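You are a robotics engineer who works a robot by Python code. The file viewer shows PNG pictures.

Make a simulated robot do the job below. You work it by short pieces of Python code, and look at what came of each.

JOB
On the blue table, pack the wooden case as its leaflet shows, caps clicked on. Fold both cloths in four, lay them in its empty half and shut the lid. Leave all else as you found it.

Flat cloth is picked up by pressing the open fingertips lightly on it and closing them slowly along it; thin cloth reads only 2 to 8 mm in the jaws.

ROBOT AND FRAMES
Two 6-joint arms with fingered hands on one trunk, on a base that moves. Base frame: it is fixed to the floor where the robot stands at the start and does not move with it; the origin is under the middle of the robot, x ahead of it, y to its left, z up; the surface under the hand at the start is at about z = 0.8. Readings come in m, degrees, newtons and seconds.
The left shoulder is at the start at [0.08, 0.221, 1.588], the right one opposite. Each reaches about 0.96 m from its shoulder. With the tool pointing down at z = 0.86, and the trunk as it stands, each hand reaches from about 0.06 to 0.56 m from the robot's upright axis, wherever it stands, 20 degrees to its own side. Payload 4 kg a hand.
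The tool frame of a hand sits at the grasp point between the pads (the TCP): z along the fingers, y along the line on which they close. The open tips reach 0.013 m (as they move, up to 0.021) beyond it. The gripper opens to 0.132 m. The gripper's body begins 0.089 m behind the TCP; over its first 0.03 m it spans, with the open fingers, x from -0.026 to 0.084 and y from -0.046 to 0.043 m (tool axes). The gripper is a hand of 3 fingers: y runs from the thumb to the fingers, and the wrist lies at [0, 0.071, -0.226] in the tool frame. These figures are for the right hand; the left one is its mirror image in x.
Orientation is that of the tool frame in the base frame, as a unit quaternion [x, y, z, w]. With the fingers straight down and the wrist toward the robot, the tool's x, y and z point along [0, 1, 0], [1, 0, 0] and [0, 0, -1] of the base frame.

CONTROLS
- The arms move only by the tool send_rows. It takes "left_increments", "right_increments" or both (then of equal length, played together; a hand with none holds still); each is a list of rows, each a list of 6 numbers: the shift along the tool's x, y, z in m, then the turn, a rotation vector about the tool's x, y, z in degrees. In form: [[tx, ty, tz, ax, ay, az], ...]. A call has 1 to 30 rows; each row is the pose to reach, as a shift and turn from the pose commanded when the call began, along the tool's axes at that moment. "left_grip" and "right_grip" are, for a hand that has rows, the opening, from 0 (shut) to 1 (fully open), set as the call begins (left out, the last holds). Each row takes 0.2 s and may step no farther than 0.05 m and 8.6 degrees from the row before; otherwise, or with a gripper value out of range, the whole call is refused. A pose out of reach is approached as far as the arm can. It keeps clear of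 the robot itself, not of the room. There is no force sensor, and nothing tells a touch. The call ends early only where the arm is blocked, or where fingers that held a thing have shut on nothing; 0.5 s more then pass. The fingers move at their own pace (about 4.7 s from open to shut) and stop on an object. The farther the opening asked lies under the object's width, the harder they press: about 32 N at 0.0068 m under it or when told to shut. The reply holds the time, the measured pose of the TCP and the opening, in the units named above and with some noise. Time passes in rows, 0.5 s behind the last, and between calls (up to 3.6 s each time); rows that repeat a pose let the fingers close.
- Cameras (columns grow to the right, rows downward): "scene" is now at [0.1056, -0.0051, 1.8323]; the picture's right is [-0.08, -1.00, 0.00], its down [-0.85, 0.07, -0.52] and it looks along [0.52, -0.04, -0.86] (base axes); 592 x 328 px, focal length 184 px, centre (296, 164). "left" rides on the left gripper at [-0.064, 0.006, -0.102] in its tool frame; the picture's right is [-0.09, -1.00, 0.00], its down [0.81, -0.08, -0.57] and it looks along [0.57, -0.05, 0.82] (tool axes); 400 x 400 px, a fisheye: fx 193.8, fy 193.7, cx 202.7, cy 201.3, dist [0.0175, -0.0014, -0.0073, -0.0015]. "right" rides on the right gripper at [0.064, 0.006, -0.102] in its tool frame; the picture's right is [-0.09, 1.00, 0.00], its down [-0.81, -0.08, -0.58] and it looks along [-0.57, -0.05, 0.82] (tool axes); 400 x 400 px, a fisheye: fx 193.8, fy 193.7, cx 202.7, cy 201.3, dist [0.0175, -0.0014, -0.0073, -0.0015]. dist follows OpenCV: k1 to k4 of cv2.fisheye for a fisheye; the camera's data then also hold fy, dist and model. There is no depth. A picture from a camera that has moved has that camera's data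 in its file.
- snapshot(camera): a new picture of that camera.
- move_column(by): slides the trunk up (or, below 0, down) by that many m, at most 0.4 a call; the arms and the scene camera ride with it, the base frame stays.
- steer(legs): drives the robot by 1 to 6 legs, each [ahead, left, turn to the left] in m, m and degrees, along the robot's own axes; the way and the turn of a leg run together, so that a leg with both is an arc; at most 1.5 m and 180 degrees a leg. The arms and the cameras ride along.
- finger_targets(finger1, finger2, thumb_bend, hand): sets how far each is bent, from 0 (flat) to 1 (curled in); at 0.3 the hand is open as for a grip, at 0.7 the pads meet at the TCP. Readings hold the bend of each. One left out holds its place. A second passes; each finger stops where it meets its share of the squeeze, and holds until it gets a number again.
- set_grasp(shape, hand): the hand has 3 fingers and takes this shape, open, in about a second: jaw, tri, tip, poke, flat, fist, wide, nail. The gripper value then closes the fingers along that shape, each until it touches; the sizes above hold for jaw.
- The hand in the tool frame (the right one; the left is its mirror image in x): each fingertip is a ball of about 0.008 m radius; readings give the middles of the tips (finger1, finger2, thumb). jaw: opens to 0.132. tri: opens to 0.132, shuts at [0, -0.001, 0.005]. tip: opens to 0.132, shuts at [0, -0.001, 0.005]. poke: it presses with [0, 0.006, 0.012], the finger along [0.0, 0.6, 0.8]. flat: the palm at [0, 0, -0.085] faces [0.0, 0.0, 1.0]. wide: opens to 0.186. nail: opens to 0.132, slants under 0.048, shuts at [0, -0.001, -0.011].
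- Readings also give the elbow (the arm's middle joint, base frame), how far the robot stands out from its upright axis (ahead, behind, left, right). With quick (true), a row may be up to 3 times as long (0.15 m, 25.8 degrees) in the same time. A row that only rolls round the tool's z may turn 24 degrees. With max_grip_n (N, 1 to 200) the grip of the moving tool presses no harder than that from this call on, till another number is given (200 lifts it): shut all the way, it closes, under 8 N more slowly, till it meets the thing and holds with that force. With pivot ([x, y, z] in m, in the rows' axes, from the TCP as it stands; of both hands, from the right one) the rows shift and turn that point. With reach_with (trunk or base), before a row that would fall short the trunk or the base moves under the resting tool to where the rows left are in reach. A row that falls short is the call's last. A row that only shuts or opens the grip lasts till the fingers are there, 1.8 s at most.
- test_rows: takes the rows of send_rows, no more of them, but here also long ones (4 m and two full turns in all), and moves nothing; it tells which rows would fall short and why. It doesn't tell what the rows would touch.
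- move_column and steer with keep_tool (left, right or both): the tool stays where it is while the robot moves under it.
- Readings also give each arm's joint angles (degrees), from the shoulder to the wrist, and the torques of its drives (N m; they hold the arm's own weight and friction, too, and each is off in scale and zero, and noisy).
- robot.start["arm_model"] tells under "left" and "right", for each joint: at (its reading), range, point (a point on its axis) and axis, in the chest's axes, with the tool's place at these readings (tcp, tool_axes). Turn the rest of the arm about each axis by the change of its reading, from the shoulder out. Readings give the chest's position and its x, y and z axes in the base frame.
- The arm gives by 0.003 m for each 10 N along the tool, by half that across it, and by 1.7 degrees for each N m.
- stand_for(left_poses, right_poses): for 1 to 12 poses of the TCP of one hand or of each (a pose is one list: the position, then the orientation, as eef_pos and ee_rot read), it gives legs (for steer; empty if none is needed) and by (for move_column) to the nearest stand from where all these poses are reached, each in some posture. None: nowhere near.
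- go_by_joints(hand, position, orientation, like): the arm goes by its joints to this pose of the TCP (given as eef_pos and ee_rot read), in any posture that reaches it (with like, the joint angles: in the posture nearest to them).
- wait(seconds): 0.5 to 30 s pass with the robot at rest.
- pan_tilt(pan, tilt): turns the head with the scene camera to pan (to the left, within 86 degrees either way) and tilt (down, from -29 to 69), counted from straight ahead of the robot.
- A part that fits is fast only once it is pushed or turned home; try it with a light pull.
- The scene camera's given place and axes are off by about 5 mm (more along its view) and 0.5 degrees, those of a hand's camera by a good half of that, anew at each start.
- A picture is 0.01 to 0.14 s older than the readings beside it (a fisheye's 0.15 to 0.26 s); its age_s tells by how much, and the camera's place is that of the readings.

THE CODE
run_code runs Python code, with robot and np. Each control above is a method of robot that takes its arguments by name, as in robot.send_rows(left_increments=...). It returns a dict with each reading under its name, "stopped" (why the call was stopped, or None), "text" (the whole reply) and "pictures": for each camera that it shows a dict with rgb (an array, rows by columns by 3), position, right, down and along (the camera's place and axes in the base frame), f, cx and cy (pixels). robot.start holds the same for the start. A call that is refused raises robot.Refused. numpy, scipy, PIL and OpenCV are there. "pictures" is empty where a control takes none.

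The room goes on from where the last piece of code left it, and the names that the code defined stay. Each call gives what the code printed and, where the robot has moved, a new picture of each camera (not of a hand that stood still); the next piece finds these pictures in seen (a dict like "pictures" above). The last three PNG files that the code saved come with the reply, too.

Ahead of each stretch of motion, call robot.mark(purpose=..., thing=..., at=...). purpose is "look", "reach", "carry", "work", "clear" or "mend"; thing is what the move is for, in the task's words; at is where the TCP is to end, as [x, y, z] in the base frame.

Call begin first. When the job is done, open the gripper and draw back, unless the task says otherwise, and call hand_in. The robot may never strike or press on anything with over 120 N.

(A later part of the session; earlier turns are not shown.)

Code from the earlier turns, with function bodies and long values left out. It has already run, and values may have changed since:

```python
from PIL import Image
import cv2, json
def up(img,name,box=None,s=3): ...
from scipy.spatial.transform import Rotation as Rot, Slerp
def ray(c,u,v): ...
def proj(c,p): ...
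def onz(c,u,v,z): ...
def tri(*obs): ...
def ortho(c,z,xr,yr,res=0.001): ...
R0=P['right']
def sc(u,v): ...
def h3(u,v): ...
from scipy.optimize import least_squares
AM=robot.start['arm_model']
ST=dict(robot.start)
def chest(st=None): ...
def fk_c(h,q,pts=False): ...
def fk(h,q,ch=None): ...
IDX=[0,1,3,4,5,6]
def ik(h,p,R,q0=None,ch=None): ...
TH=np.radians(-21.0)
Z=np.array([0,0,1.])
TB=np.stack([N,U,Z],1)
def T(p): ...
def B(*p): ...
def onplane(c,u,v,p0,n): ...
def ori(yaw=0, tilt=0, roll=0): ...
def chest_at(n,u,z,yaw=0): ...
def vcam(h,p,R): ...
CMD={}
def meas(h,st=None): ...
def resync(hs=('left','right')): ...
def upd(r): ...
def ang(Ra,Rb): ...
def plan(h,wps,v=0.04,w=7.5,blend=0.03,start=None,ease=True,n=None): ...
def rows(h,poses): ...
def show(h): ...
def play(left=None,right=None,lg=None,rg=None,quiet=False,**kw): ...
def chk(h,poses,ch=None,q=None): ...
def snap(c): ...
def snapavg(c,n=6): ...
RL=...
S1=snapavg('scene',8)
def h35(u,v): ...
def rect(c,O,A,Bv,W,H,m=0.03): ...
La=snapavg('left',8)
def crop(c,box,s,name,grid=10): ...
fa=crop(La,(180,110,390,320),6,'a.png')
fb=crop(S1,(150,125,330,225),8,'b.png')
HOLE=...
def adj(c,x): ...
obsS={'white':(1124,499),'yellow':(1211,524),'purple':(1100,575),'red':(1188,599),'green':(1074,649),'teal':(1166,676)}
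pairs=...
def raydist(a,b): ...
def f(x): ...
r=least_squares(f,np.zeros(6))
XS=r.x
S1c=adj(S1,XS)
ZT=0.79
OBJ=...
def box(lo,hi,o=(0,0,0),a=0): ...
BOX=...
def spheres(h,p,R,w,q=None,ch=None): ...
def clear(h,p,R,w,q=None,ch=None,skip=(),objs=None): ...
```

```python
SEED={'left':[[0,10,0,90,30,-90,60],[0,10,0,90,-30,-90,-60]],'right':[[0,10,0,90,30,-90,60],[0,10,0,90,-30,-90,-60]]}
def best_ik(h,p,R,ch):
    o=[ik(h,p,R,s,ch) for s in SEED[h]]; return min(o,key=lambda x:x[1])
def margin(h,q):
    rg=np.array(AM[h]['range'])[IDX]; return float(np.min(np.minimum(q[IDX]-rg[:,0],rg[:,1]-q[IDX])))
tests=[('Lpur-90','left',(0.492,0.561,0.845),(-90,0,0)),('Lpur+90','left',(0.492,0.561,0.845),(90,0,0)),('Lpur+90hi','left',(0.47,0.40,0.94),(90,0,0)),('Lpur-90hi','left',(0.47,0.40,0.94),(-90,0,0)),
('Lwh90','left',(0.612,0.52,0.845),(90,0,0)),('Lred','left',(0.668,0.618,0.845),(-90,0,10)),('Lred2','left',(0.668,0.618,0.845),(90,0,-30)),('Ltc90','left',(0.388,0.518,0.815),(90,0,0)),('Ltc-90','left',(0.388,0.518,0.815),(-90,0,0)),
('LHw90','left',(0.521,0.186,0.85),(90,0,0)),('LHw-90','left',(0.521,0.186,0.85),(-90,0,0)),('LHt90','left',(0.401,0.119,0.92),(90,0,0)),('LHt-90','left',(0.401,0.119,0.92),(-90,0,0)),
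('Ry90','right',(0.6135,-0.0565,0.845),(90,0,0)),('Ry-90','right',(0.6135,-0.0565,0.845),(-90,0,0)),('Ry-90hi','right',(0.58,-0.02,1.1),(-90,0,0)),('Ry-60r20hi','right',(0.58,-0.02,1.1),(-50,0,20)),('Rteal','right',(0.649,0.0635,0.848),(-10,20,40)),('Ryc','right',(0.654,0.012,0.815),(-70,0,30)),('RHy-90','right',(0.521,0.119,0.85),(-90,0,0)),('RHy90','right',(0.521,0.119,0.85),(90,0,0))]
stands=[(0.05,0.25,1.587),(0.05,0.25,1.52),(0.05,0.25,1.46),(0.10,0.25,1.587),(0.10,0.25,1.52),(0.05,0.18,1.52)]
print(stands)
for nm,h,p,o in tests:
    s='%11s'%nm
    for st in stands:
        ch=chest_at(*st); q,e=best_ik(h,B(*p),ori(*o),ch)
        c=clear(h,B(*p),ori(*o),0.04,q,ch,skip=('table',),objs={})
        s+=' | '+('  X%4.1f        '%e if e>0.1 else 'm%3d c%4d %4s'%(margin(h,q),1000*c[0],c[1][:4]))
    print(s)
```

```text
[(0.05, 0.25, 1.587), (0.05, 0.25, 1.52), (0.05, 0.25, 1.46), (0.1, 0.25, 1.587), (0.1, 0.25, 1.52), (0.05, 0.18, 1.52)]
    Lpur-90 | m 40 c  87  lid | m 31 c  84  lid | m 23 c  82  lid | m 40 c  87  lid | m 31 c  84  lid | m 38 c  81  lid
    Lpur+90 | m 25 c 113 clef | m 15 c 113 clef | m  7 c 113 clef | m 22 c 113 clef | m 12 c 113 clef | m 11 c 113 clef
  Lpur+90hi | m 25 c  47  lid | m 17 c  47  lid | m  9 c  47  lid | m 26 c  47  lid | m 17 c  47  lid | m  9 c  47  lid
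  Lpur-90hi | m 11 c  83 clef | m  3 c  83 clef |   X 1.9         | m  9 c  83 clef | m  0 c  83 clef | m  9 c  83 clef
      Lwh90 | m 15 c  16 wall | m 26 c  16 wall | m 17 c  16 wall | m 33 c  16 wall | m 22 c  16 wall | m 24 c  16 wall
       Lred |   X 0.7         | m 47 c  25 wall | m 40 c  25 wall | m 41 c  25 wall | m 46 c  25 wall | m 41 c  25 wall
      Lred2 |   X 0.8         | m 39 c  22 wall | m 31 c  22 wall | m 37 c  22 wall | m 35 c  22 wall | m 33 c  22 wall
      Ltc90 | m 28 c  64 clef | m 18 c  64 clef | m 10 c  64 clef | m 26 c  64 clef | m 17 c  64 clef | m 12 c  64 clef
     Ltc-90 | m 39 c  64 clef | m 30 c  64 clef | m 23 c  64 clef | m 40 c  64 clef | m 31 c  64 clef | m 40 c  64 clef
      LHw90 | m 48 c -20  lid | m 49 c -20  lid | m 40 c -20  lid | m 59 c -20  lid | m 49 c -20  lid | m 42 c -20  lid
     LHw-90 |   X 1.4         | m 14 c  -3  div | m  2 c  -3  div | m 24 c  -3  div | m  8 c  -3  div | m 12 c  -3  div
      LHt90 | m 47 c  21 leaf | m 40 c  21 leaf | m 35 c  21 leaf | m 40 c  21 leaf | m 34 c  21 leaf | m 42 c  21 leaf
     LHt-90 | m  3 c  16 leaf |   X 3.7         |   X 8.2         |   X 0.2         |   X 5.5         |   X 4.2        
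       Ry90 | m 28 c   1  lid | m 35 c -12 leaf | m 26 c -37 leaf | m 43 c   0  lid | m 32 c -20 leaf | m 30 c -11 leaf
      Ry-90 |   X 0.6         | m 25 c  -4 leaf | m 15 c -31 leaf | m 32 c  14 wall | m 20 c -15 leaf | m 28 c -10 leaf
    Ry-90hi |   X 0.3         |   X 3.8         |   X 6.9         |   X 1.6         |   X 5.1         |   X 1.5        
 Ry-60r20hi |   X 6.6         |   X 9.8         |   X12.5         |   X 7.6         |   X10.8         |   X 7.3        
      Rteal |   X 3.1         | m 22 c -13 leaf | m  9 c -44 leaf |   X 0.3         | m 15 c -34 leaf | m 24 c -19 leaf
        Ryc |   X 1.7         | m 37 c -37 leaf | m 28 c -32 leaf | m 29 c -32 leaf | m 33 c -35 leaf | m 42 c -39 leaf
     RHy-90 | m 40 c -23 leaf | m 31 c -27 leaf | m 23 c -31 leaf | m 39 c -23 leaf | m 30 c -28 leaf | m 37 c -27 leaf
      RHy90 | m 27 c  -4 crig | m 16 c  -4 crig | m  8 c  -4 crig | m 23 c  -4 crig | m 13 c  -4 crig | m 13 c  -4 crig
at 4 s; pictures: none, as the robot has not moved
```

```python
KIN={}
for h in('left','right'):
    p,R,o=fk_c(h,np.zeros(7),True)
    # axes at zero reading
    m=AM[h]; Rr_=np.eye(3); ax=[]
    for i in range(7):
        a=np.array(m['axis'][i],float)
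        if i==2: ax.append(a); continue
        a/=np.linalg.norm(a); ax.append(Rr_@a); Rr_=Rr_@Rot.from_rotvec(a*np.radians(-m['at'][i])).as_matrix()
    KIN[h]=dict(o=o,ax=np.array(ax),R=R,w=R.T@(o[5]-p)); print(h,o.round(3).tolist(),np.array(ax).round(3).tolist(),KIN[h]['w'])
def rv(a,t):
    K=np.array([[0,-a[2],a[1]],[a[2],0,-a[0]],[-a[1],a[0],0]]); return np.eye(3)+np.sin(t)*K+(1-np.cos(t))*K@K
def sang(a,u,v):
    u=u-a*(a@u);v=v-a*(a@v); return np.arctan2(a@np.array([u[1]*v[2]-u[2]*v[1],u[2]*v[0]-u[0]*v[2],u[0]*v[1]-u[1]*v[0]]),u@v)
def aik(h,p,R,ch=None):
    """analytic IK (elbow and wrist branch as now). returns q(deg), reach excess, joint points in base frame, j6 axis"""
    c,C=ch or chest(); K=KIN[h]; o=K['o'];A=K['ax']; Rc=C.T@R; W=C.T@(p-c)+Rc@K['w']
    fw=np.cross(A[0],A[1]); fw*=np.sign(fw[0])
    q1=sang(A[0],fw,W-o[1]); R1=rv(A[0],q1); d=R1.T@(W-o[1])
    a=o[3]-o[1]; b=o[5]-o[3]; la,lb,D=np.linalg.norm(a),np.linalg.norm(b),np.linalg.norm(d)
    ex=D-(la+lb-0.004); g=np.arccos(np.clip((D*D-la*la-lb*lb)/(2*la*lb),-1,1))
    q4=g-sang(A[3],a,b); R4=rv(A[3],q4); q2=sang(A[1],a+R4@b,d); R2=R1@rv(A[1],q2); R24=R2@R4
    M=R24.T@Rc@K['R'].T; t=M@A[6]
    off=sang(A[5],A[4],A[6]) if A[4]@A[6]>0 else sang(A[5],-A[4],A[6]); f=A[4]*np.sign(A[4]@A[6])
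    q6=-np.arccos(np.clip(t@f,-1,1))-off; R6=rv(A[5],q6)
    q5=sang(A[4],R6@A[6],t); R5=rv(A[4],q5); M7=(R5@R6).T@M; q7=sang(A[6],A[5],M7@A[5])
    q=np.degrees([q1,q2,0,q4,q5,q6,q7])
    P3=o[1]+R2@a; pts=np.array([o[1],o[1]+R2@(o[2]-o[1]),P3,P3+R24@(o[4]-o[3]),W])
    return q,ex,c+pts@C.T,C@R24@R5@A[5]
for h in('left','right'): print(aik(h,*meas(h))[:2],ST[h+'_joint angles'])
del BOX['lid']
LO=(0.562,0,0.84)
BOX.update(lidp=box((0.036,0.08,0),(0.043,0.405,0.213),LO,12),lidr=box((0,0.08,0),(0.043,0.087,0.213),LO,12),lidl=box((0,0.398,0),(0.043,0.405,0.213),LO,12),lidt=box((0,0.08,0.205),(0.043,0.405,0.213),LO,12),lidb=box((0,0.08,0),(0.043,0.405,0.008),LO,12))
_hs={}
def handsph(h,w):
    k=(h,round(w,3))
    if k not in _hs:
        s=1 if h=='right' else -1; S=[]; yt=w/2+0.008; zt=0.013-(yt-0.041)**2/(2*0.07)
        for x,sy in((0.012,1),(-0.012,1),(0,-1)):
            for t in np.linspace(0,1,7): S.append((x,sy*(yt*(1-t)+0.036*t+0.012*t*(1-t)),zt*(1-t)-0.085*t,0.008+0.006*min(1,2*t)))
        for x in(-0.01,0.01):
            for y in(-0.028,0,0.028):
                for z in(-0.103,-0.125): S.append((x,y,z,0.02))
        S+=[(s*0.042,0.005,-0.112,0.018),(s*0.066,0.005,-0.108,0.021),(0,0.008,-0.145,0.04),(0,0.0257,-0.172,0.042),(0,0.048,-0.2,0.042)]
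        _hs[k]=np.array(S)
    return _hs[k]
_tt=np.linspace(0.1,1,7)[:,None]; _ra=np.r_[0.047,0.047,[0.042]*4,[0.052]*3,0.06,0.075,0.06,0.065]
def body(h,p,R,w,ch=None,held=None):
    q,ex,o,ax=aik(h,p,R,ch); S=handsph(h,w)
    if held is not None: S=np.vstack([S,held])
    C=np.vstack([p+S[:,:3]@R.T,o[4]+0.025*ax,o[4]-0.025*ax,o[4]+(o[3]-o[4])*_tt,(o[3]+o[2])/2,o[2],(o[2]+o[1])/2,o[1]])
    return q,ex,C@TB,np.r_[S[:,3],_ra]
def dists(C,r,skip=(),objs=None):
    ks=[k for k in BOX if k not in skip]; c=np.array([BOX[k][0] for k in ks]);Rb=np.array([BOX[k][1] for k in ks]);e=np.array([BOX[k][2] for k in ks])
    d=np.abs(np.einsum('bsi,bij->bsj',C[None]-c[:,None],Rb))-e[:,None]
    D=np.linalg.norm(np.maximum(d,0),axis=2)+np.minimum(d.max(2),0)-r
    ob=OBJ if objs is None else objs; ko=[k for k in ob if k not in skip]
    if ko:
        O=np.array([ob[k] for k in ko]); d=np.stack([np.hypot(C[None,:,0]-O[:,0:1],C[None,:,1]-O[:,1:2])-O[:,2:3],np.abs(C[None,:,2]-(O[:,3:4]+O[:,4:5])/2)-(O[:,4:5]-O[:,3:4])/2],2)
        D=np.vstack([D,np.linalg.norm(np.maximum(d,0),axis=2)+np.minimum(d.max(2),0)-r])
    return D,ks+ko
def ev(h,p,R,w,ch=None,skip=(),objs=None,held=None,s0=0):
    q,ex,C,r=body(h,p,R,w,ch,held); D,ks=dists(C[s0:],r[s0:],skip,objs); i,j=np.unravel_index(D.argmin(),D.shape)
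    m=margin(h,q) if ex<0 else -1000*ex
    return round(m,1),round(float(D[i,j]),4),ks[i],int(j)+s0
def search(h,pt,w,ch=None,skip=(),objs=None,rolls=(0,),tilts=(0,),yaws=range(-150,151,10),mm=4,s0=0,top=4,dz=(0,)):
    res=[]
    for t in tilts:
        for ro in rolls:
            for y in yaws:
                es=[ev(h,B(*pt)+Z*d,ori(y,t,ro),w,ch,skip,objs,s0=s0) for d in dz]; m=min(e[0] for e in es); e=min(es,key=lambda e:e[1])
                if m>mm: res.append((round(e[1]*1000),e[2],e[3],'m%d'%m,(y,t,ro)))
    res.sort(reverse=True); return res[:top]
for st in [(0.12,0.25,1.587),(0.16,0.25,1.587),(0.20,0.25,1.587),(0.16,0.32,1.587),(0.16,0.18,1.587)]:
    ch=chest_at(*st); print(st)
    print(' yellow',search('right',(0.6135,-0.0565,0.845),0.045,ch,('yellow','table'),rolls=(0,10),dz=(0,0.05),top=3))
    print(' teal',search('right',(0.649,0.0635,0.848),0.04,ch,('yellow','teal','table'),rolls=range(-30,51,10),tilts=(0,15,30),top=3))
    print(' ycap',search('right',(0.654,0.012,0.815),0.036,ch,('yellow','teal','yellowcap','table'),rolls=(-10,0,10,20),tilts=(0,10),top=3))
    print(' Hy',search('right',(0.521,0.119,0.852),0.036,ch,rolls=(0,),dz=(0,0.06),top=3,s0=21))
    print(' Hw',search('left',(0.521,0.186,0.852),0.04,ch,rolls=(0,),dz=(0,0.06),top=3,s0=21))
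    print(' Ht',search('left',(0.401,0.119,0.87),0.04,ch,rolls=(0,),dz=(0,0.05),top=3,s0=21))
```

```text
left [[0.075, 0.22, 0.104], [0.075, 0.22, 0.0], [0.075, 0.221, -0.112], [0.114, 0.221, -0.374], [0.077, 0.221, -0.484], [0.077, 0.221, -0.717], [0.077, 0.221, -0.787]] [[-0.003, -0.0, 1.0], [0.0, -1.0, -0.0], [0.0, 0.0, 0.0], [0.0, -1.0, -0.0], [-0.003, -0.0, 1.0], [0.0, -1.0, -0.0], [-0.003, -0.0, 1.0]] [ 0.0001  0.0707 -0.2256]
right [[0.075, -0.221, 0.104], [0.075, -0.221, 0.0], [0.075, -0.221, -0.112], [0.114, -0.221, -0.375], [0.077, -0.221, -0.484], [0.077, -0.221, -0.717], [0.078, -0.221, -0.787]] [[0.003, 0.0, -1.0], [-0.0, -1.0, -0.0], [0.0, 0.0, 0.0], [-0.0, -1.0, -0.0], [0.003, 0.0, -1.0], [-0.0, -1.0, -0.0], [0.003, 0.0, -1.0]] [-0.      0.0707 -0.2256]
(array([  -0.0601,   38.2485,    0.    ,   53.3253,    0.0266, -103.1546,   -0.0513]), np.float64(-0.041998705228739386)) [-0.1, 37.2, 0.0, 55.5, 0.0, -104.1, 0.0]
(array([ -34.9335,  -36.1013,    0.    ,  139.5004,  -16.357 , -111.7451,   14.304 ]), np.float64(-0.3961125370127995)) [-35.9, -36.8, 0.0, 139.9, -16.3, -111.6, 15.5]
(0.12, 0.25, 1.587)
 yellow [(20, 'leaf', 44, 'm7', (-50, 0, 10)), (17, 'wall', 34, 'm13', (-70, 0, 0)), (15, 'wall', 34, 'm17', (-80, 0, 0))]
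 teal [(10, 'wall', 39, 'm37', (60, 30, 10)), (8, 'lidr', 34, 'm35', (50, 30, 10)), (7, 'wall', 39, 'm30', (20, 30, 30))]
 ycap [(14, 'leaf', 44, 'm33', (-50, 10, 10)), (8, 'wall', 34, 'm37', (-60, 10, 10)), (7, 'wall', 39, 'm28', (-40, 10, 10))]
 Hy [(28, 'leaf', 28, 'm18', (100, 0, 0)), (26, 'leaf', 28, 'm13', (90, 0, 0)), (25, 'leaf', 34, 'm24', (110, 0, 0))]
 Hw [(36, 'lidt', 28, 'm30', (-140, 0, 0)), (34, 'lidt', 28, 'm36', (-150, 0, 0)), (34, 'lidt', 22, 'm10', (150, 0, 0))]
 Ht [(40, 'leaf', 29, 'm23', (-150, 0, 0)), (37, 'leaf', 31, 'm17', (-140, 0, 0)), (32, 'leaf', 31, 'm12', (-130, 0, 0))]
(0.16, 0.25, 1.587)
 yellow [(11, 'leaf', 44, 'm9', (-70, 0, 0)), (9, 'leaf', 44, 'm4', (-50, 0, 10)), (8, 'wall', 39, 'm6', (-60, 0, 0))]
 teal [(9, 'wall', 39, 'm33', (60, 30, 10)), (8, 'wall', 39, 'm27', (20, 30, 30)), (8, 'lidr', 34, 'm32', (50, 30, 10))]
 ycap [(5, 'leaf', 44, 'm28', (-40, 10, 10)), (1, 'leaf', 44, 'm28', (-50, 0, 20)), (1, 'leaf', 44, 'm27', (-30, 10, 20))]
 Hy [(28, 'leaf', 28, 'm16', (100, 0, 0)), (26, 'leaf', 28, 'm11', (90, 0, 0)), (25, 'leaf', 34, 'm22', (110, 0, 0))]
 Hw [(36, 'lidt', 28, 'm27', (-140, 0, 0)), (34, 'lidt', 28, 'm33', (-150, 0, 0)), (34, 'lidt', 22, 'm17', (150, 0, 0))]
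 Ht [(40, 'leaf', 29, 'm19', (-150, 0, 0)), (37, 'leaf', 31, 'm14', (-140, 0, 0)), (32, 'leaf', 31, 'm9', (-130, 0, 0))]
(0.2, 0.25, 1.587)
 yellow [(6, 'wall', 38, 'm11', (50, 0, 0)), (5, 'leaf', 44, 'm7', (-70, 0, 0)), (4, 'leaf', 44, 'm16', (-90, 0, 0))]
 teal [(8, 'leaf', 44, 'm31', (60, 30, 10)), (5, 'lidp', 4, 'm40', (80, 30, 0)), (5, 'lidp', 3, 'm42', (90, 30, 0))]
 ycap [(0, 'wall', 39, 'm23', (-30, 10, 10)), (0, 'wall', 39, 'm22', (-20, 10, 20)), (-2, 'wall', 34, 'm26', (-60, 0, 10))]
 Hy [(28, 'leaf', 28, 'm14', (100, 0, 0)), (26, 'leaf', 28, 'm9', (90, 0, 0)), (25, 'leaf', 34, 'm20', (110, 0, 0))]
 Hw [(36, 'lidt', 28, 'm23', (-140, 0, 0)), (34, 'lidt', 28, 'm29', (-150, 0, 0)), (34, 'lidt', 22, 'm24', (150, 0, 0))]
 Ht [(40, 'leaf', 29, 'm16', (-150, 0, 0)), (37, 'leaf', 31, 'm10', (-140, 0, 0)), (32, 'leaf', 31, 'm6', (-130, 0, 0))]
(0.16, 0.32, 1.587)
 yellow [(16, 'wall', 39, 'm7', (-70, 0, 0)), (15, 'wall', 34, 'm11', (-80, 0, 0)), (14, 'leaf', 44, 'm6', (-60, 0, 10))]
 teal [(8, 'lidr', 34, 'm33', (50, 30, 10)), (7, 'wall', 39, 'm23', (-10, 15, 40)), (6, 'wall', 39, 'm35', (60, 30, 10))]
 ycap [(11, 'wall', 39, 'm28', (-30, 10, 20)), (6, 'leaf', 44, 'm29', (-50, 10, 10)), (4, 'wall', 39, 'm28', (-40, 10, 10))]
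 Hy [(28, 'leaf', 28, 'm24', (100, 0, 0)), (26, 'leaf', 28, 'm18', (90, 0, 0)), (25, 'leaf', 34, 'm31', (110, 0, 0))]
 Hw [(36, 'lidt', 28, 'm26', (-140, 0, 0)), (34, 'lidt', 28, 'm31', (-150, 0, 0)), (34, 'lidt', 22, 'm26', (150, 0, 0))]
 Ht [(40, 'leaf', 29, 'm21', (-150, 0, 0)), (37, 'leaf', 31, 'm16', (-140, 0, 0)), (32, 'leaf', 31, 'm11', (-130, 0, 0))]
(0.16, 0.18, 1.587)
 yellow [(10, 'leaf', 44, 'm9', (-60, 0, 0)), (9, 'leaf', 44, 'm11', (60, 0, 0)), (7, 'leaf', 44, 'm4', (-40, 0, 10))]
 teal [(8, 'lidr', 34, 'm31', (50, 30, 10)), (7, 'wall', 38, 'm32', (60, 30, 10)), (5, 'lidp', 4, 'm40', (80, 30, 0))]
 ycap [(3, 'wall', 39, 'm29', (-30, 10, 10)), (3, 'wall', 39, 'm28', (-20, 10, 20)), (3, 'leaf', 44, 'm31', (-40, 10, 10))]
 Hy [(28, 'leaf', 28, 'm11', (100, 0, 0)), (26, 'leaf', 28, 'm6', (90, 0, 0)), (25, 'leaf', 34, 'm16', (110, 0, 0))]
 Hw [(35, 'leaf', 38, 'm30', (-140, 0, 0)), (34, 'lidt', 28, 'm37', (-150, 0, 0)), (34, 'lidt', 22, 'm4', (150, 0, 0))]
 Ht [(40, 'leaf', 29, 'm20', (-150, 0, 0)), (37, 'leaf', 31, 'm15', (-140, 0, 0)), (32, 'leaf', 31, 'm9', (-130, 0, 0))]
at 4 s; pictures: none, as the robot has not moved
```

```python
def overlay(c,box_,s,name,arms=True,boxes=True,objs=True):
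    im=Image.fromarray(c['rgb']).crop(box_); im=im.resize((im.width*s,im.height*s),Image.BICUBIC); a=np.array(im)
    def px(P): return ((proj(c,P)-box_[:2]+.5)*s-.5)
    def poly(P,col): cv2.polylines(a,[px(P).round().astype(np.int32)],False,col,1,cv2.LINE_AA)
    if arms:
      for h in('left','right'):
        q,ex,C,r=body(h,*meas(h),ST[h+'_width']); C=C@TB.T
        for k,(cc,rr) in enumerate(zip(C,r)):
            if k>=len(r)-3: continue
            d=cc-c['position']; d/=np.linalg.norm(d); e1=np.cross(d,[0,1,0.1]); e1/=np.linalg.norm(e1); e2=np.cross(d,e1); t=np.linspace(0,6.29,24)[:,None]
            poly(cc+rr*(np.cos(t)*e1+np.sin(t)*e2),(255,255,0))
    if boxes:
      for k,(cc,Rb,e) in BOX.items():
        if 'wall' in k: continue
        for i in range(3):
            for s1 in(-1,1):
                for s2 in(-1,1):
                    v=np.zeros((12,3)); v[:,i]=np.linspace(-1,1,12); v[:,(i+1)%3]=s1; v[:,(i+2)%3]=s2
                    poly((cc+(v*e)@Rb.T)@TB.T,(255,0,255))
    if objs:
      t=np.linspace(0,6.29,24)
      for k,(n,u,rr,z0,z1) in OBJ.items():
        for z in(z0,z1): poly(np.stack([n+rr*np.cos(t),u+rr*np.sin(t),z+0*t],1)@TB.T,(0,255,255))
    Image.fromarray(a).save(name)
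overlay(S1c,(180,90,430,310),6,'a.png',boxes=False)
fb=crop(S1,(60,110,200,200),10,'b.png')
overlay(RL,(0,0,400,400),3,'c.png',arms=False)
```

```text
at 4 s; pictures: a.png, b.png, c.png
```

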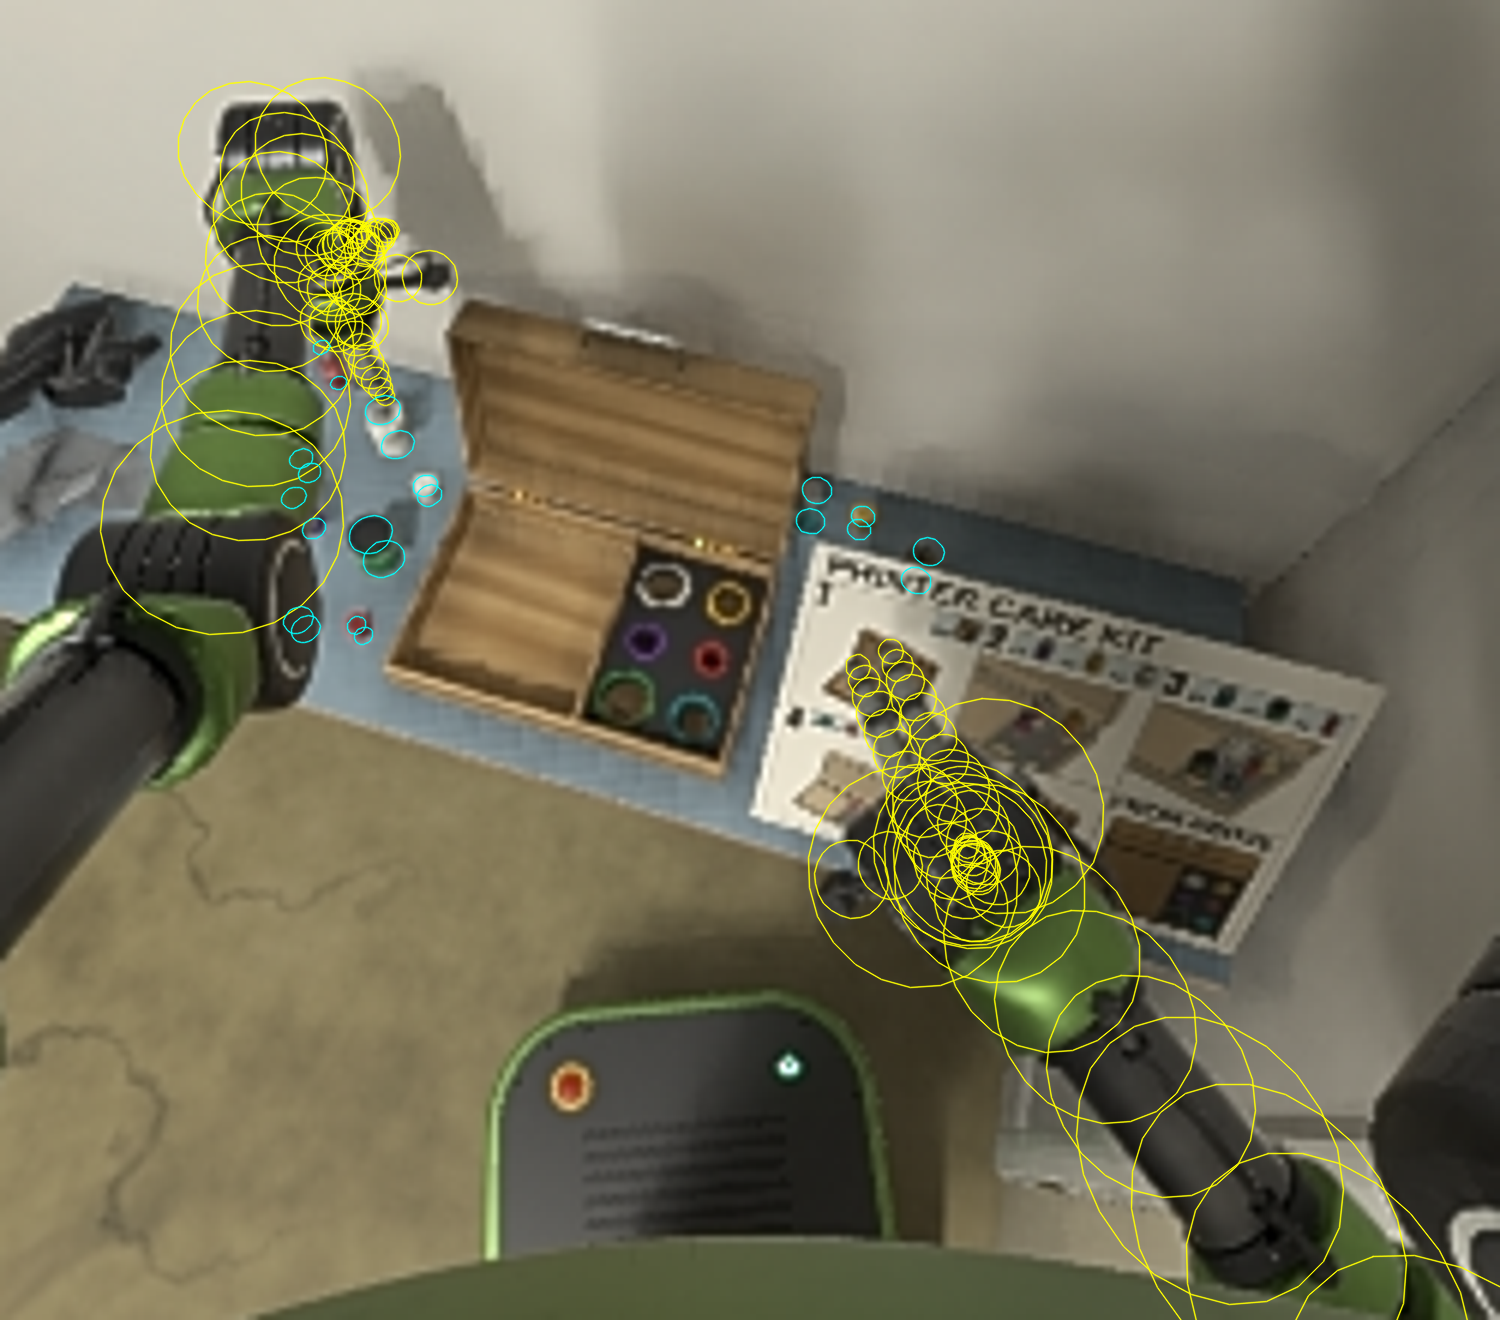

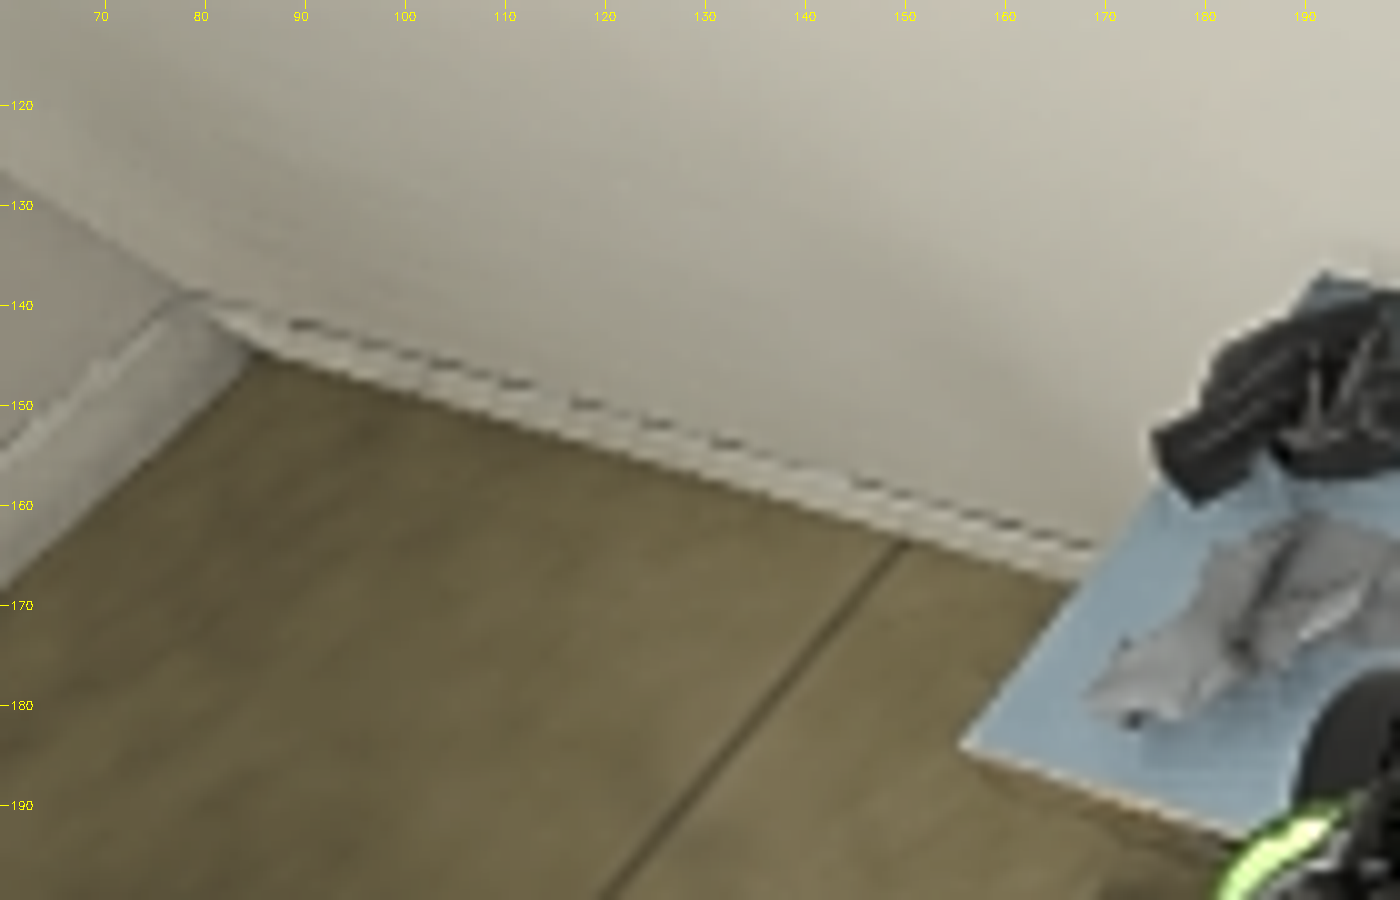

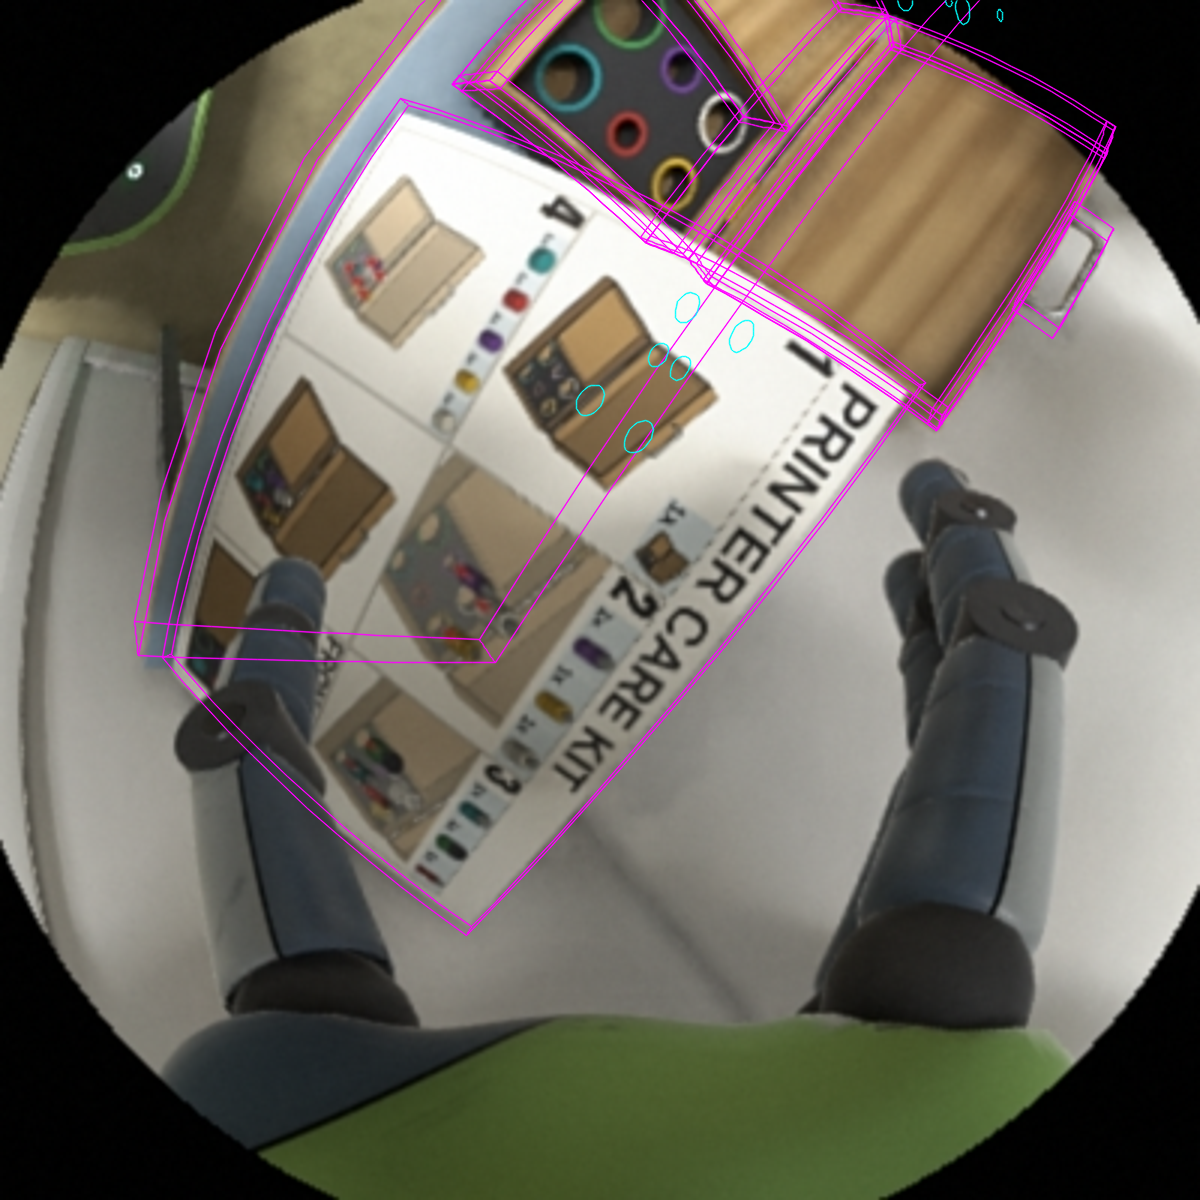

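```python
print([T(onz(S1c,*fb(*a),0)).round(3) for a in[(255,352),(600,452),(1065,585)]])
print('corner floor La',T(onz(La,*h3(497,822),0)),T(onz(La,*h3(515,787),0)))
print('far table edge',[T(onz(La,*h3(*a),ZT)).round(3) for a in[(690,262),(600,445),(490,680)]],[T(onz(R0,*h3(*a),ZT)).round(3) for a in[(552,700),(507,950),(400,968)]])
for z in (0.45,0.5,0.55,0.6,0.65): print(z,[T(onz(S1c,u,v,z)).round(2).tolist() for u,v in [(136.5,226),(155,207),(170,213)]], T(onz(La,*h3(1005,1015),z)).round(2))
_ra=np.r_[0.04,0.04,0.04,0.039,0.033,0.031,0.031,0.04,0.044,0.052,0.07,0.055,0.065]
def body(h,p,R,w,ch=None,held=None):
    q,ex,o,ax=aik(h,p,R,ch); S=handsph(h,w)
    if held is not None: S=np.vstack([S,held])
    C=np.vstack([p+S[:,:3]@R.T,o[4]+0.017*ax,o[4]-0.017*ax,o[4]+(o[3]-o[4])*_tt,(o[3]+o[2])/2,o[2],(o[2]+o[1])/2,o[1]])
    return q,ex,C@TB,np.r_[S[:,3],_ra]
```

```text
[array([0.69 , 2.882, 0.   ]), array([0.689, 2.37 , 0.   ]), array([0.689, 1.732, 0.   ])]
corner floor La [0.6785 2.8622 0.    ] [0.7014 2.4899 0.    ]
far table edge [array([0.711, 0.445, 0.79 ]), array([0.709, 0.592, 0.79 ]), array([0.708, 0.9  , 0.79 ])] [array([ 0.709, -0.061,  0.79 ]), array([ 0.709, -0.385,  0.79 ]), array([ 0.59 , -0.385,  0.79 ])]
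0.45 [[0.07, 1.21, 0.45], [0.23, 1.18, 0.45], [0.22, 1.04, 0.45]] [-0.68  1.28  0.45]
0.5 [[0.07, 1.17, 0.5], [0.22, 1.14, 0.5], [0.22, 1.0, 0.5]] [-0.59  1.21  0.5 ]
0.55 [[0.07, 1.13, 0.55], [0.22, 1.1, 0.55], [0.21, 0.97, 0.55]] [-0.5   1.15  0.55]
0.6 [[0.07, 1.09, 0.6], [0.21, 1.05, 0.6], [0.21, 0.93, 0.6]] [-0.41  1.09  0.6 ]
0.65 [[0.07, 1.04, 0.65], [0.21, 1.01, 0.65], [0.2, 0.9, 0.65]] [-0.32  1.02  0.65]
at 4 s; pictures: none, as the robot has not moved
```

```python
BOX['wall']=box((0.711,-1,0),(1.5,3,3))
for st in [(0.08,0.25,1.587),(0.11,0.25,1.587),(0.11,0.30,1.587),(0.14,0.28,1.587)]:
    ch=chest_at(*st); print(st)
    print(' yellow',search('right',(0.6135,-0.0565,0.845),0.045,ch,('yellow','table'),rolls=(0,),dz=(0,0.05),top=5))
    print(' teal',search('right',(0.649,0.0635,0.848),0.04,ch,('yellow','teal','table'),rolls=range(-30,51,10),tilts=(0,),top=4))
    print(' teal t',search('right',(0.649,0.0635,0.848),0.04,ch,('yellow','teal','table'),rolls=range(-10,51,10),tilts=(10,20,30),top=5))
    print(' ycap',search('right',(0.654,0.012,0.815),0.036,ch,('yellow','teal','yellowcap','table'),rolls=(-10,0,10,20),tilts=(0,),top=4))
    print(' red',search('left',(0.668,0.618,0.845),0.03,ch,('red','white','purple','table'),rolls=(-20,-10,0,10),top=6))
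    print(' Hr',search('left',(0.461,0.119,0.852),0.03,ch,rolls=(0,10),dz=(0,0.06),top=6,s0=21))
```

```text
(0.08, 0.25, 1.587)
 yellow [(20, 'lidt', 39, 'm25', (70, 0, 0)), (18, 'wall', 38, 'm21', (60, 0, 0)), (16, 'lidt', 39, 'm30', (80, 0, 0)), (16, 'leaf', 42, 'm42', (100, 0, 0)), (15, 'lidt', 39, 'm36', (90, 0, 0))]
 teal [(2, 'wall', 28, 'm45', (-150, 0, -10)), (-8, 'wall', 28, 'm29', (-150, 0, -20)), (-9, 'wall', 34, 'm40', (-140, 0, -10)), (-12, 'lidp', 17, 'm26', (-50, 0, 30))]
 teal t [(8, 'lidr', 34, 'm29', (50, 30, 10)), (5, 'lidp', 4, 'm39', (70, 30, 0)), (5, 'lidp', 4, 'm35', (80, 30, 0)), (5, 'lidp', 3, 'm30', (90, 30, 0)), (4, 'lidp', 5, 'm43', (60, 30, 0))]
 ycap [(0, 'leaf', 42, 'm22', (-80, 0, 20)), (-1, 'leaf', 42, 'm36', (-150, 0, 0)), (-3, 'wall', 34, 'm32', (-140, 0, 0)), (-6, 'wall', 34, 'm33', (-110, 0, 10))]
 red [(26, 'wall', 0, 'm37', (-100, 0, 10)), (21, 'wall', 27, 'm40', (-110, 0, 10)), (21, 'wall', 0, 'm31', (-90, 0, 10)), (18, 'wall', 0, 'm23', (-80, 0, 10)), (16, 'wall', 27, 'm42', (-120, 0, 10)), (11, 'wall', 27, 'm43', (-130, 0, 10))]
 Hr [(40, 'leaf', 27, 'm15', (150, 0, 10)), (37, 'leaf', 31, 'm40', (-150, 0, 10)), (32, 'leaf', 31, 'm33', (-140, 0, 10)), (28, 'leaf', 31, 'm27', (-130, 0, 10)), (26, 'leaf', 27, 'm18', (120, 0, 10)), (24, 'leaf', 36, 'm21', (-120, 0, 10))]
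(0.11, 0.25, 1.587)
 yellow [(19, 'wall', 38, 'm19', (60, 0, 0)), (19, 'lidt', 39, 'm23', (70, 0, 0)), (16, 'lidt', 39, 'm29', (80, 0, 0)), (14, 'wall', 39, 'm10', (-60, 0, 0)), (14, 'lidt', 39, 'm34', (90, 0, 0))]
 teal [(2, 'wall', 28, 'm46', (-150, 0, -10)), (-6, 'lidp', 17, 'm27', (-40, 0, 30)), (-8, 'wall', 28, 'm43', (-150, 0, -20)), (-9, 'wall', 34, 'm50', (-140, 0, -10))]
 teal t [(14, 'lidr', 34, 'm24', (0, 30, 40)), (13, 'wall', 39, 'm38', (60, 30, 10)), (13, 'wall', 39, 'm23', (20, 30, 30)), (8, 'lidr', 34, 'm36', (50, 30, 10)), (5, 'lidp', 4, 'm45', (80, 30, 0))]
 ycap [(6, 'leaf', 43, 'm30', (-70, 0, 20)), (-3, 'wall', 34, 'm44', (-140, 0, 0)), (-3, 'wall', 28, 'm36', (-150, 0, -10)), (-7, 'leaf', 42, 'm47', (-150, 0, 0))]
 red [(26, 'wall', 0, 'm48', (-100, 0, 10)), (21, 'wall', 27, 'm50', (-110, 0, 10)), (21, 'wall', 0, 'm44', (-90, 0, 10)), (18, 'wall', 0, 'm40', (-80, 0, 10)), (16, 'wall', 27, 'm52', (-120, 0, 10)), (12, 'wall', 39, 'm34', (-70, 0, 10))]
 Hr [(40, 'leaf', 27, 'm20', (150, 0, 10)), (37, 'leaf', 31, 'm37', (-150, 0, 10)), (32, 'leaf', 31, 'm30', (-140, 0, 10)), (28, 'leaf', 31, 'm24', (-130, 0, 10)), (26, 'leaf', 27, 'm14', (120, 0, 10)), (24, 'leaf', 36, 'm19', (-120, 0, 10))]
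(0.11, 0.3, 1.587)
 yellow [(20, 'wall', 38, 'm22', (60, 0, 0)), (19, 'lidt', 39, 'm27', (70, 0, 0)), (16, 'lidt', 39, 'm33', (80, 0, 0)), (15, 'leaf', 42, 'm30', (-110, 0, 0)), (14, 'lidt', 39, 'm39', (90, 0, 0))]
 teal [(2, 'wall', 28, 'm52', (-150, 0, -10)), (-8, 'wall', 28, 'm39', (-150, 0, -20)), (-9, 'wall', 34, 'm48', (-140, 0, -10)), (-9, 'lidp', 17, 'm28', (-50, 0, 40))]
 teal t [(11, 'wall', 39, 'm37', (60, 30, 10)), (8, 'lidr', 34, 'm37', (50, 30, 10)), (5, 'lidp', 4, 'm46', (80, 30, 0)), (5, 'lidp', 4, 'm44', (70, 30, 0)), (5, 'lidp', 3, 'm42', (90, 30, 0))]
 ycap [(-3, 'wall', 34, 'm40', (-140, 0, 0)), (-3, 'wall', 28, 'm30', (-150, 0, -10)), (-4, 'leaf', 42, 'm44', (-150, 0, 0)), (-4, 'leaf', 42, 'm32', (-80, 0, 20))]
 red [(26, 'wall', 0, 'm50', (-100, 0, 10)), (21, 'wall', 27, 'm52', (-110, 0, 10)), (21, 'wall', 0, 'm46', (-90, 0, 10)), (18, 'wall', 0, 'm42', (-80, 0, 10)), (16, 'wall', 27, 'm54', (-120, 0, 10)), (11, 'wall', 39, 'm36', (-70, 0, 10))]
 Hr [(40, 'leaf', 27, 'm26', (150, 0, 10)), (37, 'leaf', 31, 'm37', (-150, 0, 10)), (35, 'leaf', 27, 'm9', (140, 0, 10)), (32, 'leaf', 31, 'm30', (-140, 0, 10)), (28, 'leaf', 31, 'm25', (-130, 0, 10)), (26, 'leaf', 27, 'm8', (120, 0, 10))]
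(0.14, 0.28, 1.587)
 yellow [(20, 'wall', 38, 'm19', (60, 0, 0)), (19, 'lidt', 39, 'm25', (70, 0, 0)), (16, 'lidt', 39, 'm30', (80, 0, 0)), (14, 'wall', 39, 'm7', (-60, 0, 0)), (14, 'lidr', 39, 'm36', (90, 0, 0))]
 teal [(2, 'wall', 28, 'm49', (-150, 0, -10)), (-3, 'lidp', 16, 'm20', (-30, 0, 30)), (-6, 'lidp', 17, 'm21', (-40, 0, 30)), (-6, 'lidp', 16, 'm23', (-40, 0, 40))]
 teal t [(14, 'lidr', 34, 'm30', (0, 30, 40)), (12, 'wall', 39, 'm35', (60, 30, 10)), (12, 'wall', 39, 'm29', (20, 30, 30)), (8, 'lidr', 34, 'm33', (50, 30, 10)), (8, 'lidr', 34, 'm26', (-10, 20, 40))]
 ycap [(12, 'wall', 34, 'm31', (-60, 0, 20)), (0, 'leaf', 43, 'm36', (-70, 0, 20)), (-3, 'wall', 34, 'm51', (-140, 0, 0)), (-3, 'wall', 28, 'm44', (-150, 0, -10))]
 red [(26, 'wall', 0, 'm57', (-100, 0, 10)), (21, 'wall', 27, 'm59', (-110, 0, 10)), (21, 'wall', 0, 'm52', (-90, 0, 10)), (18, 'wall', 0, 'm46', (-80, 0, 10)), (16, 'wall', 27, 'm61', (-120, 0, 10)), (12, 'wall', 39, 'm40', (-70, 0, 10))]
 Hr [(40, 'leaf', 27, 'm29', (150, 0, 10)), (37, 'leaf', 31, 'm34', (-150, 0, 10)), (35, 'leaf', 27, 'm12', (140, 0, 10)), (32, 'leaf', 31, 'm27', (-140, 0, 10)), (28, 'leaf', 31, 'm22', (-130, 0, 10)), (26, 'leaf', 27, 'm6', (120, 0, 10))]
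at 4 s; pictures: none, as the robot has not moved
```

```python
print('base light',tri((S1c,180+789/6,90+1066/6),(RL,*h35(157,199))))
STAND=(0.13,0.26)
chF=chest_at(STAND[0]+0.004,STAND[1],1.587)
def chkpath(h,poses,w,ch=None,skip=(),objs=None,held=None,sub=2,start=None,pr=True):
    prev=start or CMD[h]; out=[]
    for p,R in poses:
        sl=Slerp([0,1],Rot.from_matrix([prev[1],R])); es=[ev(h,prev[0]+(p-prev[0])*t,sl(t).as_matrix(),w,ch,skip,objs,held) for t in np.linspace(0,1,sub+1)[1:]]
        out.append((min(e[0] for e in es),)+min(es,key=lambda e:e[1])[1:]); prev=(p,R)
    if pr: print(h,len(poses),'rows:',' '.join('m%d/%d%s'%(m,1000*c,k[:5] if c<0.03 else '') for m,c,k,j in out))
    return min(o[0] for o in out),min(o[1] for o in out)
pF,RF=B(0.48,0.56,0.96),ori(-135)
print(ev('left',pF,RF,0.132,chF),aik('left',pF,RF,chF)[0])
c0,C0=chest()
M=C0@chF[1].T
pL=c0+M@(pF-chF[0]); RLf=M@RF
print(T(pL))
p0,Rl0=CMD['left']
plL=plan('left',[(B(0.50,0.50,1.02),ori(-20,22,0)),(B(0.36,0.47,0.97),ori(-70,8,0)),(pL,RLf)],blend=0.08)
chkpath('left',plL,0.132)
print(robot.test_rows(left_increments=rows('left',plL))['text'])
# base way: arc
def base_way(a,l,t,poses,n=10):
    x,y,hd=ST['robot x, y, heading']; o=np.array([x,y,0]); 
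    for s in np.linspace(0,1,n+1):
        th=np.radians(t); ts=np.linspace(0,s,50)*th
        d=np.array([np.mean(a*np.cos(ts)-l*np.sin(ts)),np.mean(a*np.sin(ts)+l*np.cos(ts)),0])*s
        Rz=rv(Z,th*s); d=rv(Z,np.radians(hd))@d; c,C=chest(); ch=(o+d+Rz@(c-o),Rz@C)
        print(T(o+d)[:2].round(3),[ev(h,o+d+Rz@(p-o),Rz@R,ST[h+'_width'],ch)[1:3] for h,(p,R) in poses.items()])
def leg_to(n,u,yaw=0):
    x,y,hd=ST['robot x, y, heading']; d=rv(Z,-np.radians(hd))@(B(n,u,0)-np.array([x,y,0])); th=TH+np.radians(yaw-hd)
    k=1 if abs(th)<1e-6 else (th/2)/np.sin(th/2); d=k*rv(Z,-th/2)@d
    return [float(d[0]),float(d[1]),float(np.degrees(th))]
leg=leg_to(*STAND); print(leg)
base_way(*leg,{'left':(pL,RLf),'right':CMD['right']})
```

```text
base light (array([ 0.1437, -0.1332,  0.2497]), [0.0036, 0.0036])
(33.9, 0.1025, 'purple', 14) [   7.6282  -24.2372    0.      113.0533  -27.2852  -58.386  -134.5578]
[0.2168 0.4062 0.9588]
left 20 rows: m10/39 m9/51 m9/63 m8/57 m9/55 m9/57 m10/64 m11/76 m13/88 m15/103 m17/123 m20/138 m23/131 m26/125 m31/123 m36/125 m41/135 m37/152 m35/162 m33/163
every row is in reach
left fingertips at the last pose, as now bent (base frame): [[0.285, 0.257, 0.955], [0.302, 0.24, 0.955], [0.399, 0.354, 0.955]]
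[0.17493859764051214, 0.23550671500885417, -21.1]
[ 0.002 -0.002] [(0.1643, 'cfront'), (-0.0138, 'rwall')]
[0.01  0.026] [(0.1582, 'cfront'), (0.013, 'rwall')]
[0.02  0.054] [(0.1504, 'tealcap'), (0.0398, 'rwall')]
[0.03  0.081] [(0.1396, 'tealcap'), (0.0668, 'rwall')]
[0.041 0.108] [(0.1272, 'cfront'), (0.0837, 'leaf')]
[0.054 0.135] [(0.1183, 'cfront'), (0.0773, 'leaf')]
[0.067 0.161] [(0.1104, 'purple'), (0.0714, 'leaf')]
[0.082 0.187] [(0.0975, 'purple'), (0.0676, 'leaf')]
[0.097 0.212] [(0.0918, 'purple'), (0.0667, 'leaf')]
[0.113 0.236] [(0.0932, 'purple'), (0.0689, 'leaf')]
[0.13 0.26] [(0.1018, 'purple'), (0.0738, 'leaf')]
at 4 s; pictures: scene
```

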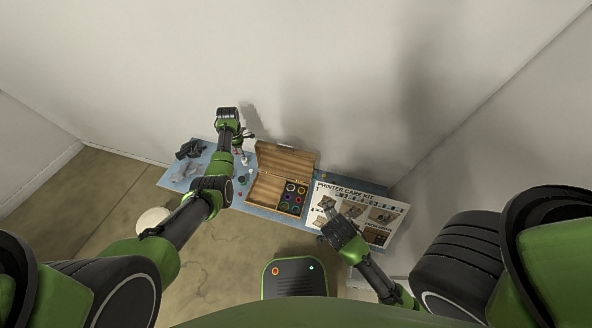

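```python
robot.mark(purpose='reach',thing='purple bottle',at=pF.tolist())
r=play(left=plL,lg=0.06/0.132)
if not r['stopped']:
    r=upd(robot.steer(legs=[leg])); print(r['stopped'],ST['robot x, y, heading'],T([*ST['robot x, y, heading'][:2],0]),ST['chest position'])
    resync(); show('left'); show('right')
    L1=snapavg('left',6); R1=snapavg('right',6); S2=snapavg('scene',6)
    print(ST['left_fingertips'])
    overlay(L1,(0,0,400,400),3,'a.png',arms=False,boxes=False)
    overlay(R1,(0,0,400,400),3,'b.png',arms=False,boxes=False)
    overlay(adj(S2,XS),(150,110,450,290),5,'c.png',arms=False,boxes=False)
```

```text
left T [0.2158 0.4057 0.9593] err [-0.0009 -0.0005  0.0005] ang 0.2 w 0.0594 q [7.9, -24.9, 0.0, 113.6, -27.2, -57.9, -134.7]
None [0.216, 0.2032, -20.8] [0.1288 0.2671 0.    ] [0.2188, 0.2013, 1.5872]
left T [0.4754 0.5671 0.9587] err [0. 0. 0.] ang 0.0 w 0.0594 q [7.8, -24.9, 0.0, 113.5, -27.1, -58.2, -134.7]
right T [0.427  0.0914 1.0915] err [0. 0. 0.] ang 0.0 w 0.132 q [-35.9, -36.4, 0.0, 139.7, -16.3, -111.8, 15.3]
[[-0.0131, 0.0382, 0.0051], [0.0119, 0.0382, 0.0049], [0.0001, -0.0393, 0.0039]]
at 12 s; pictures: scene, right, left, a.png, b.png, c.png
```

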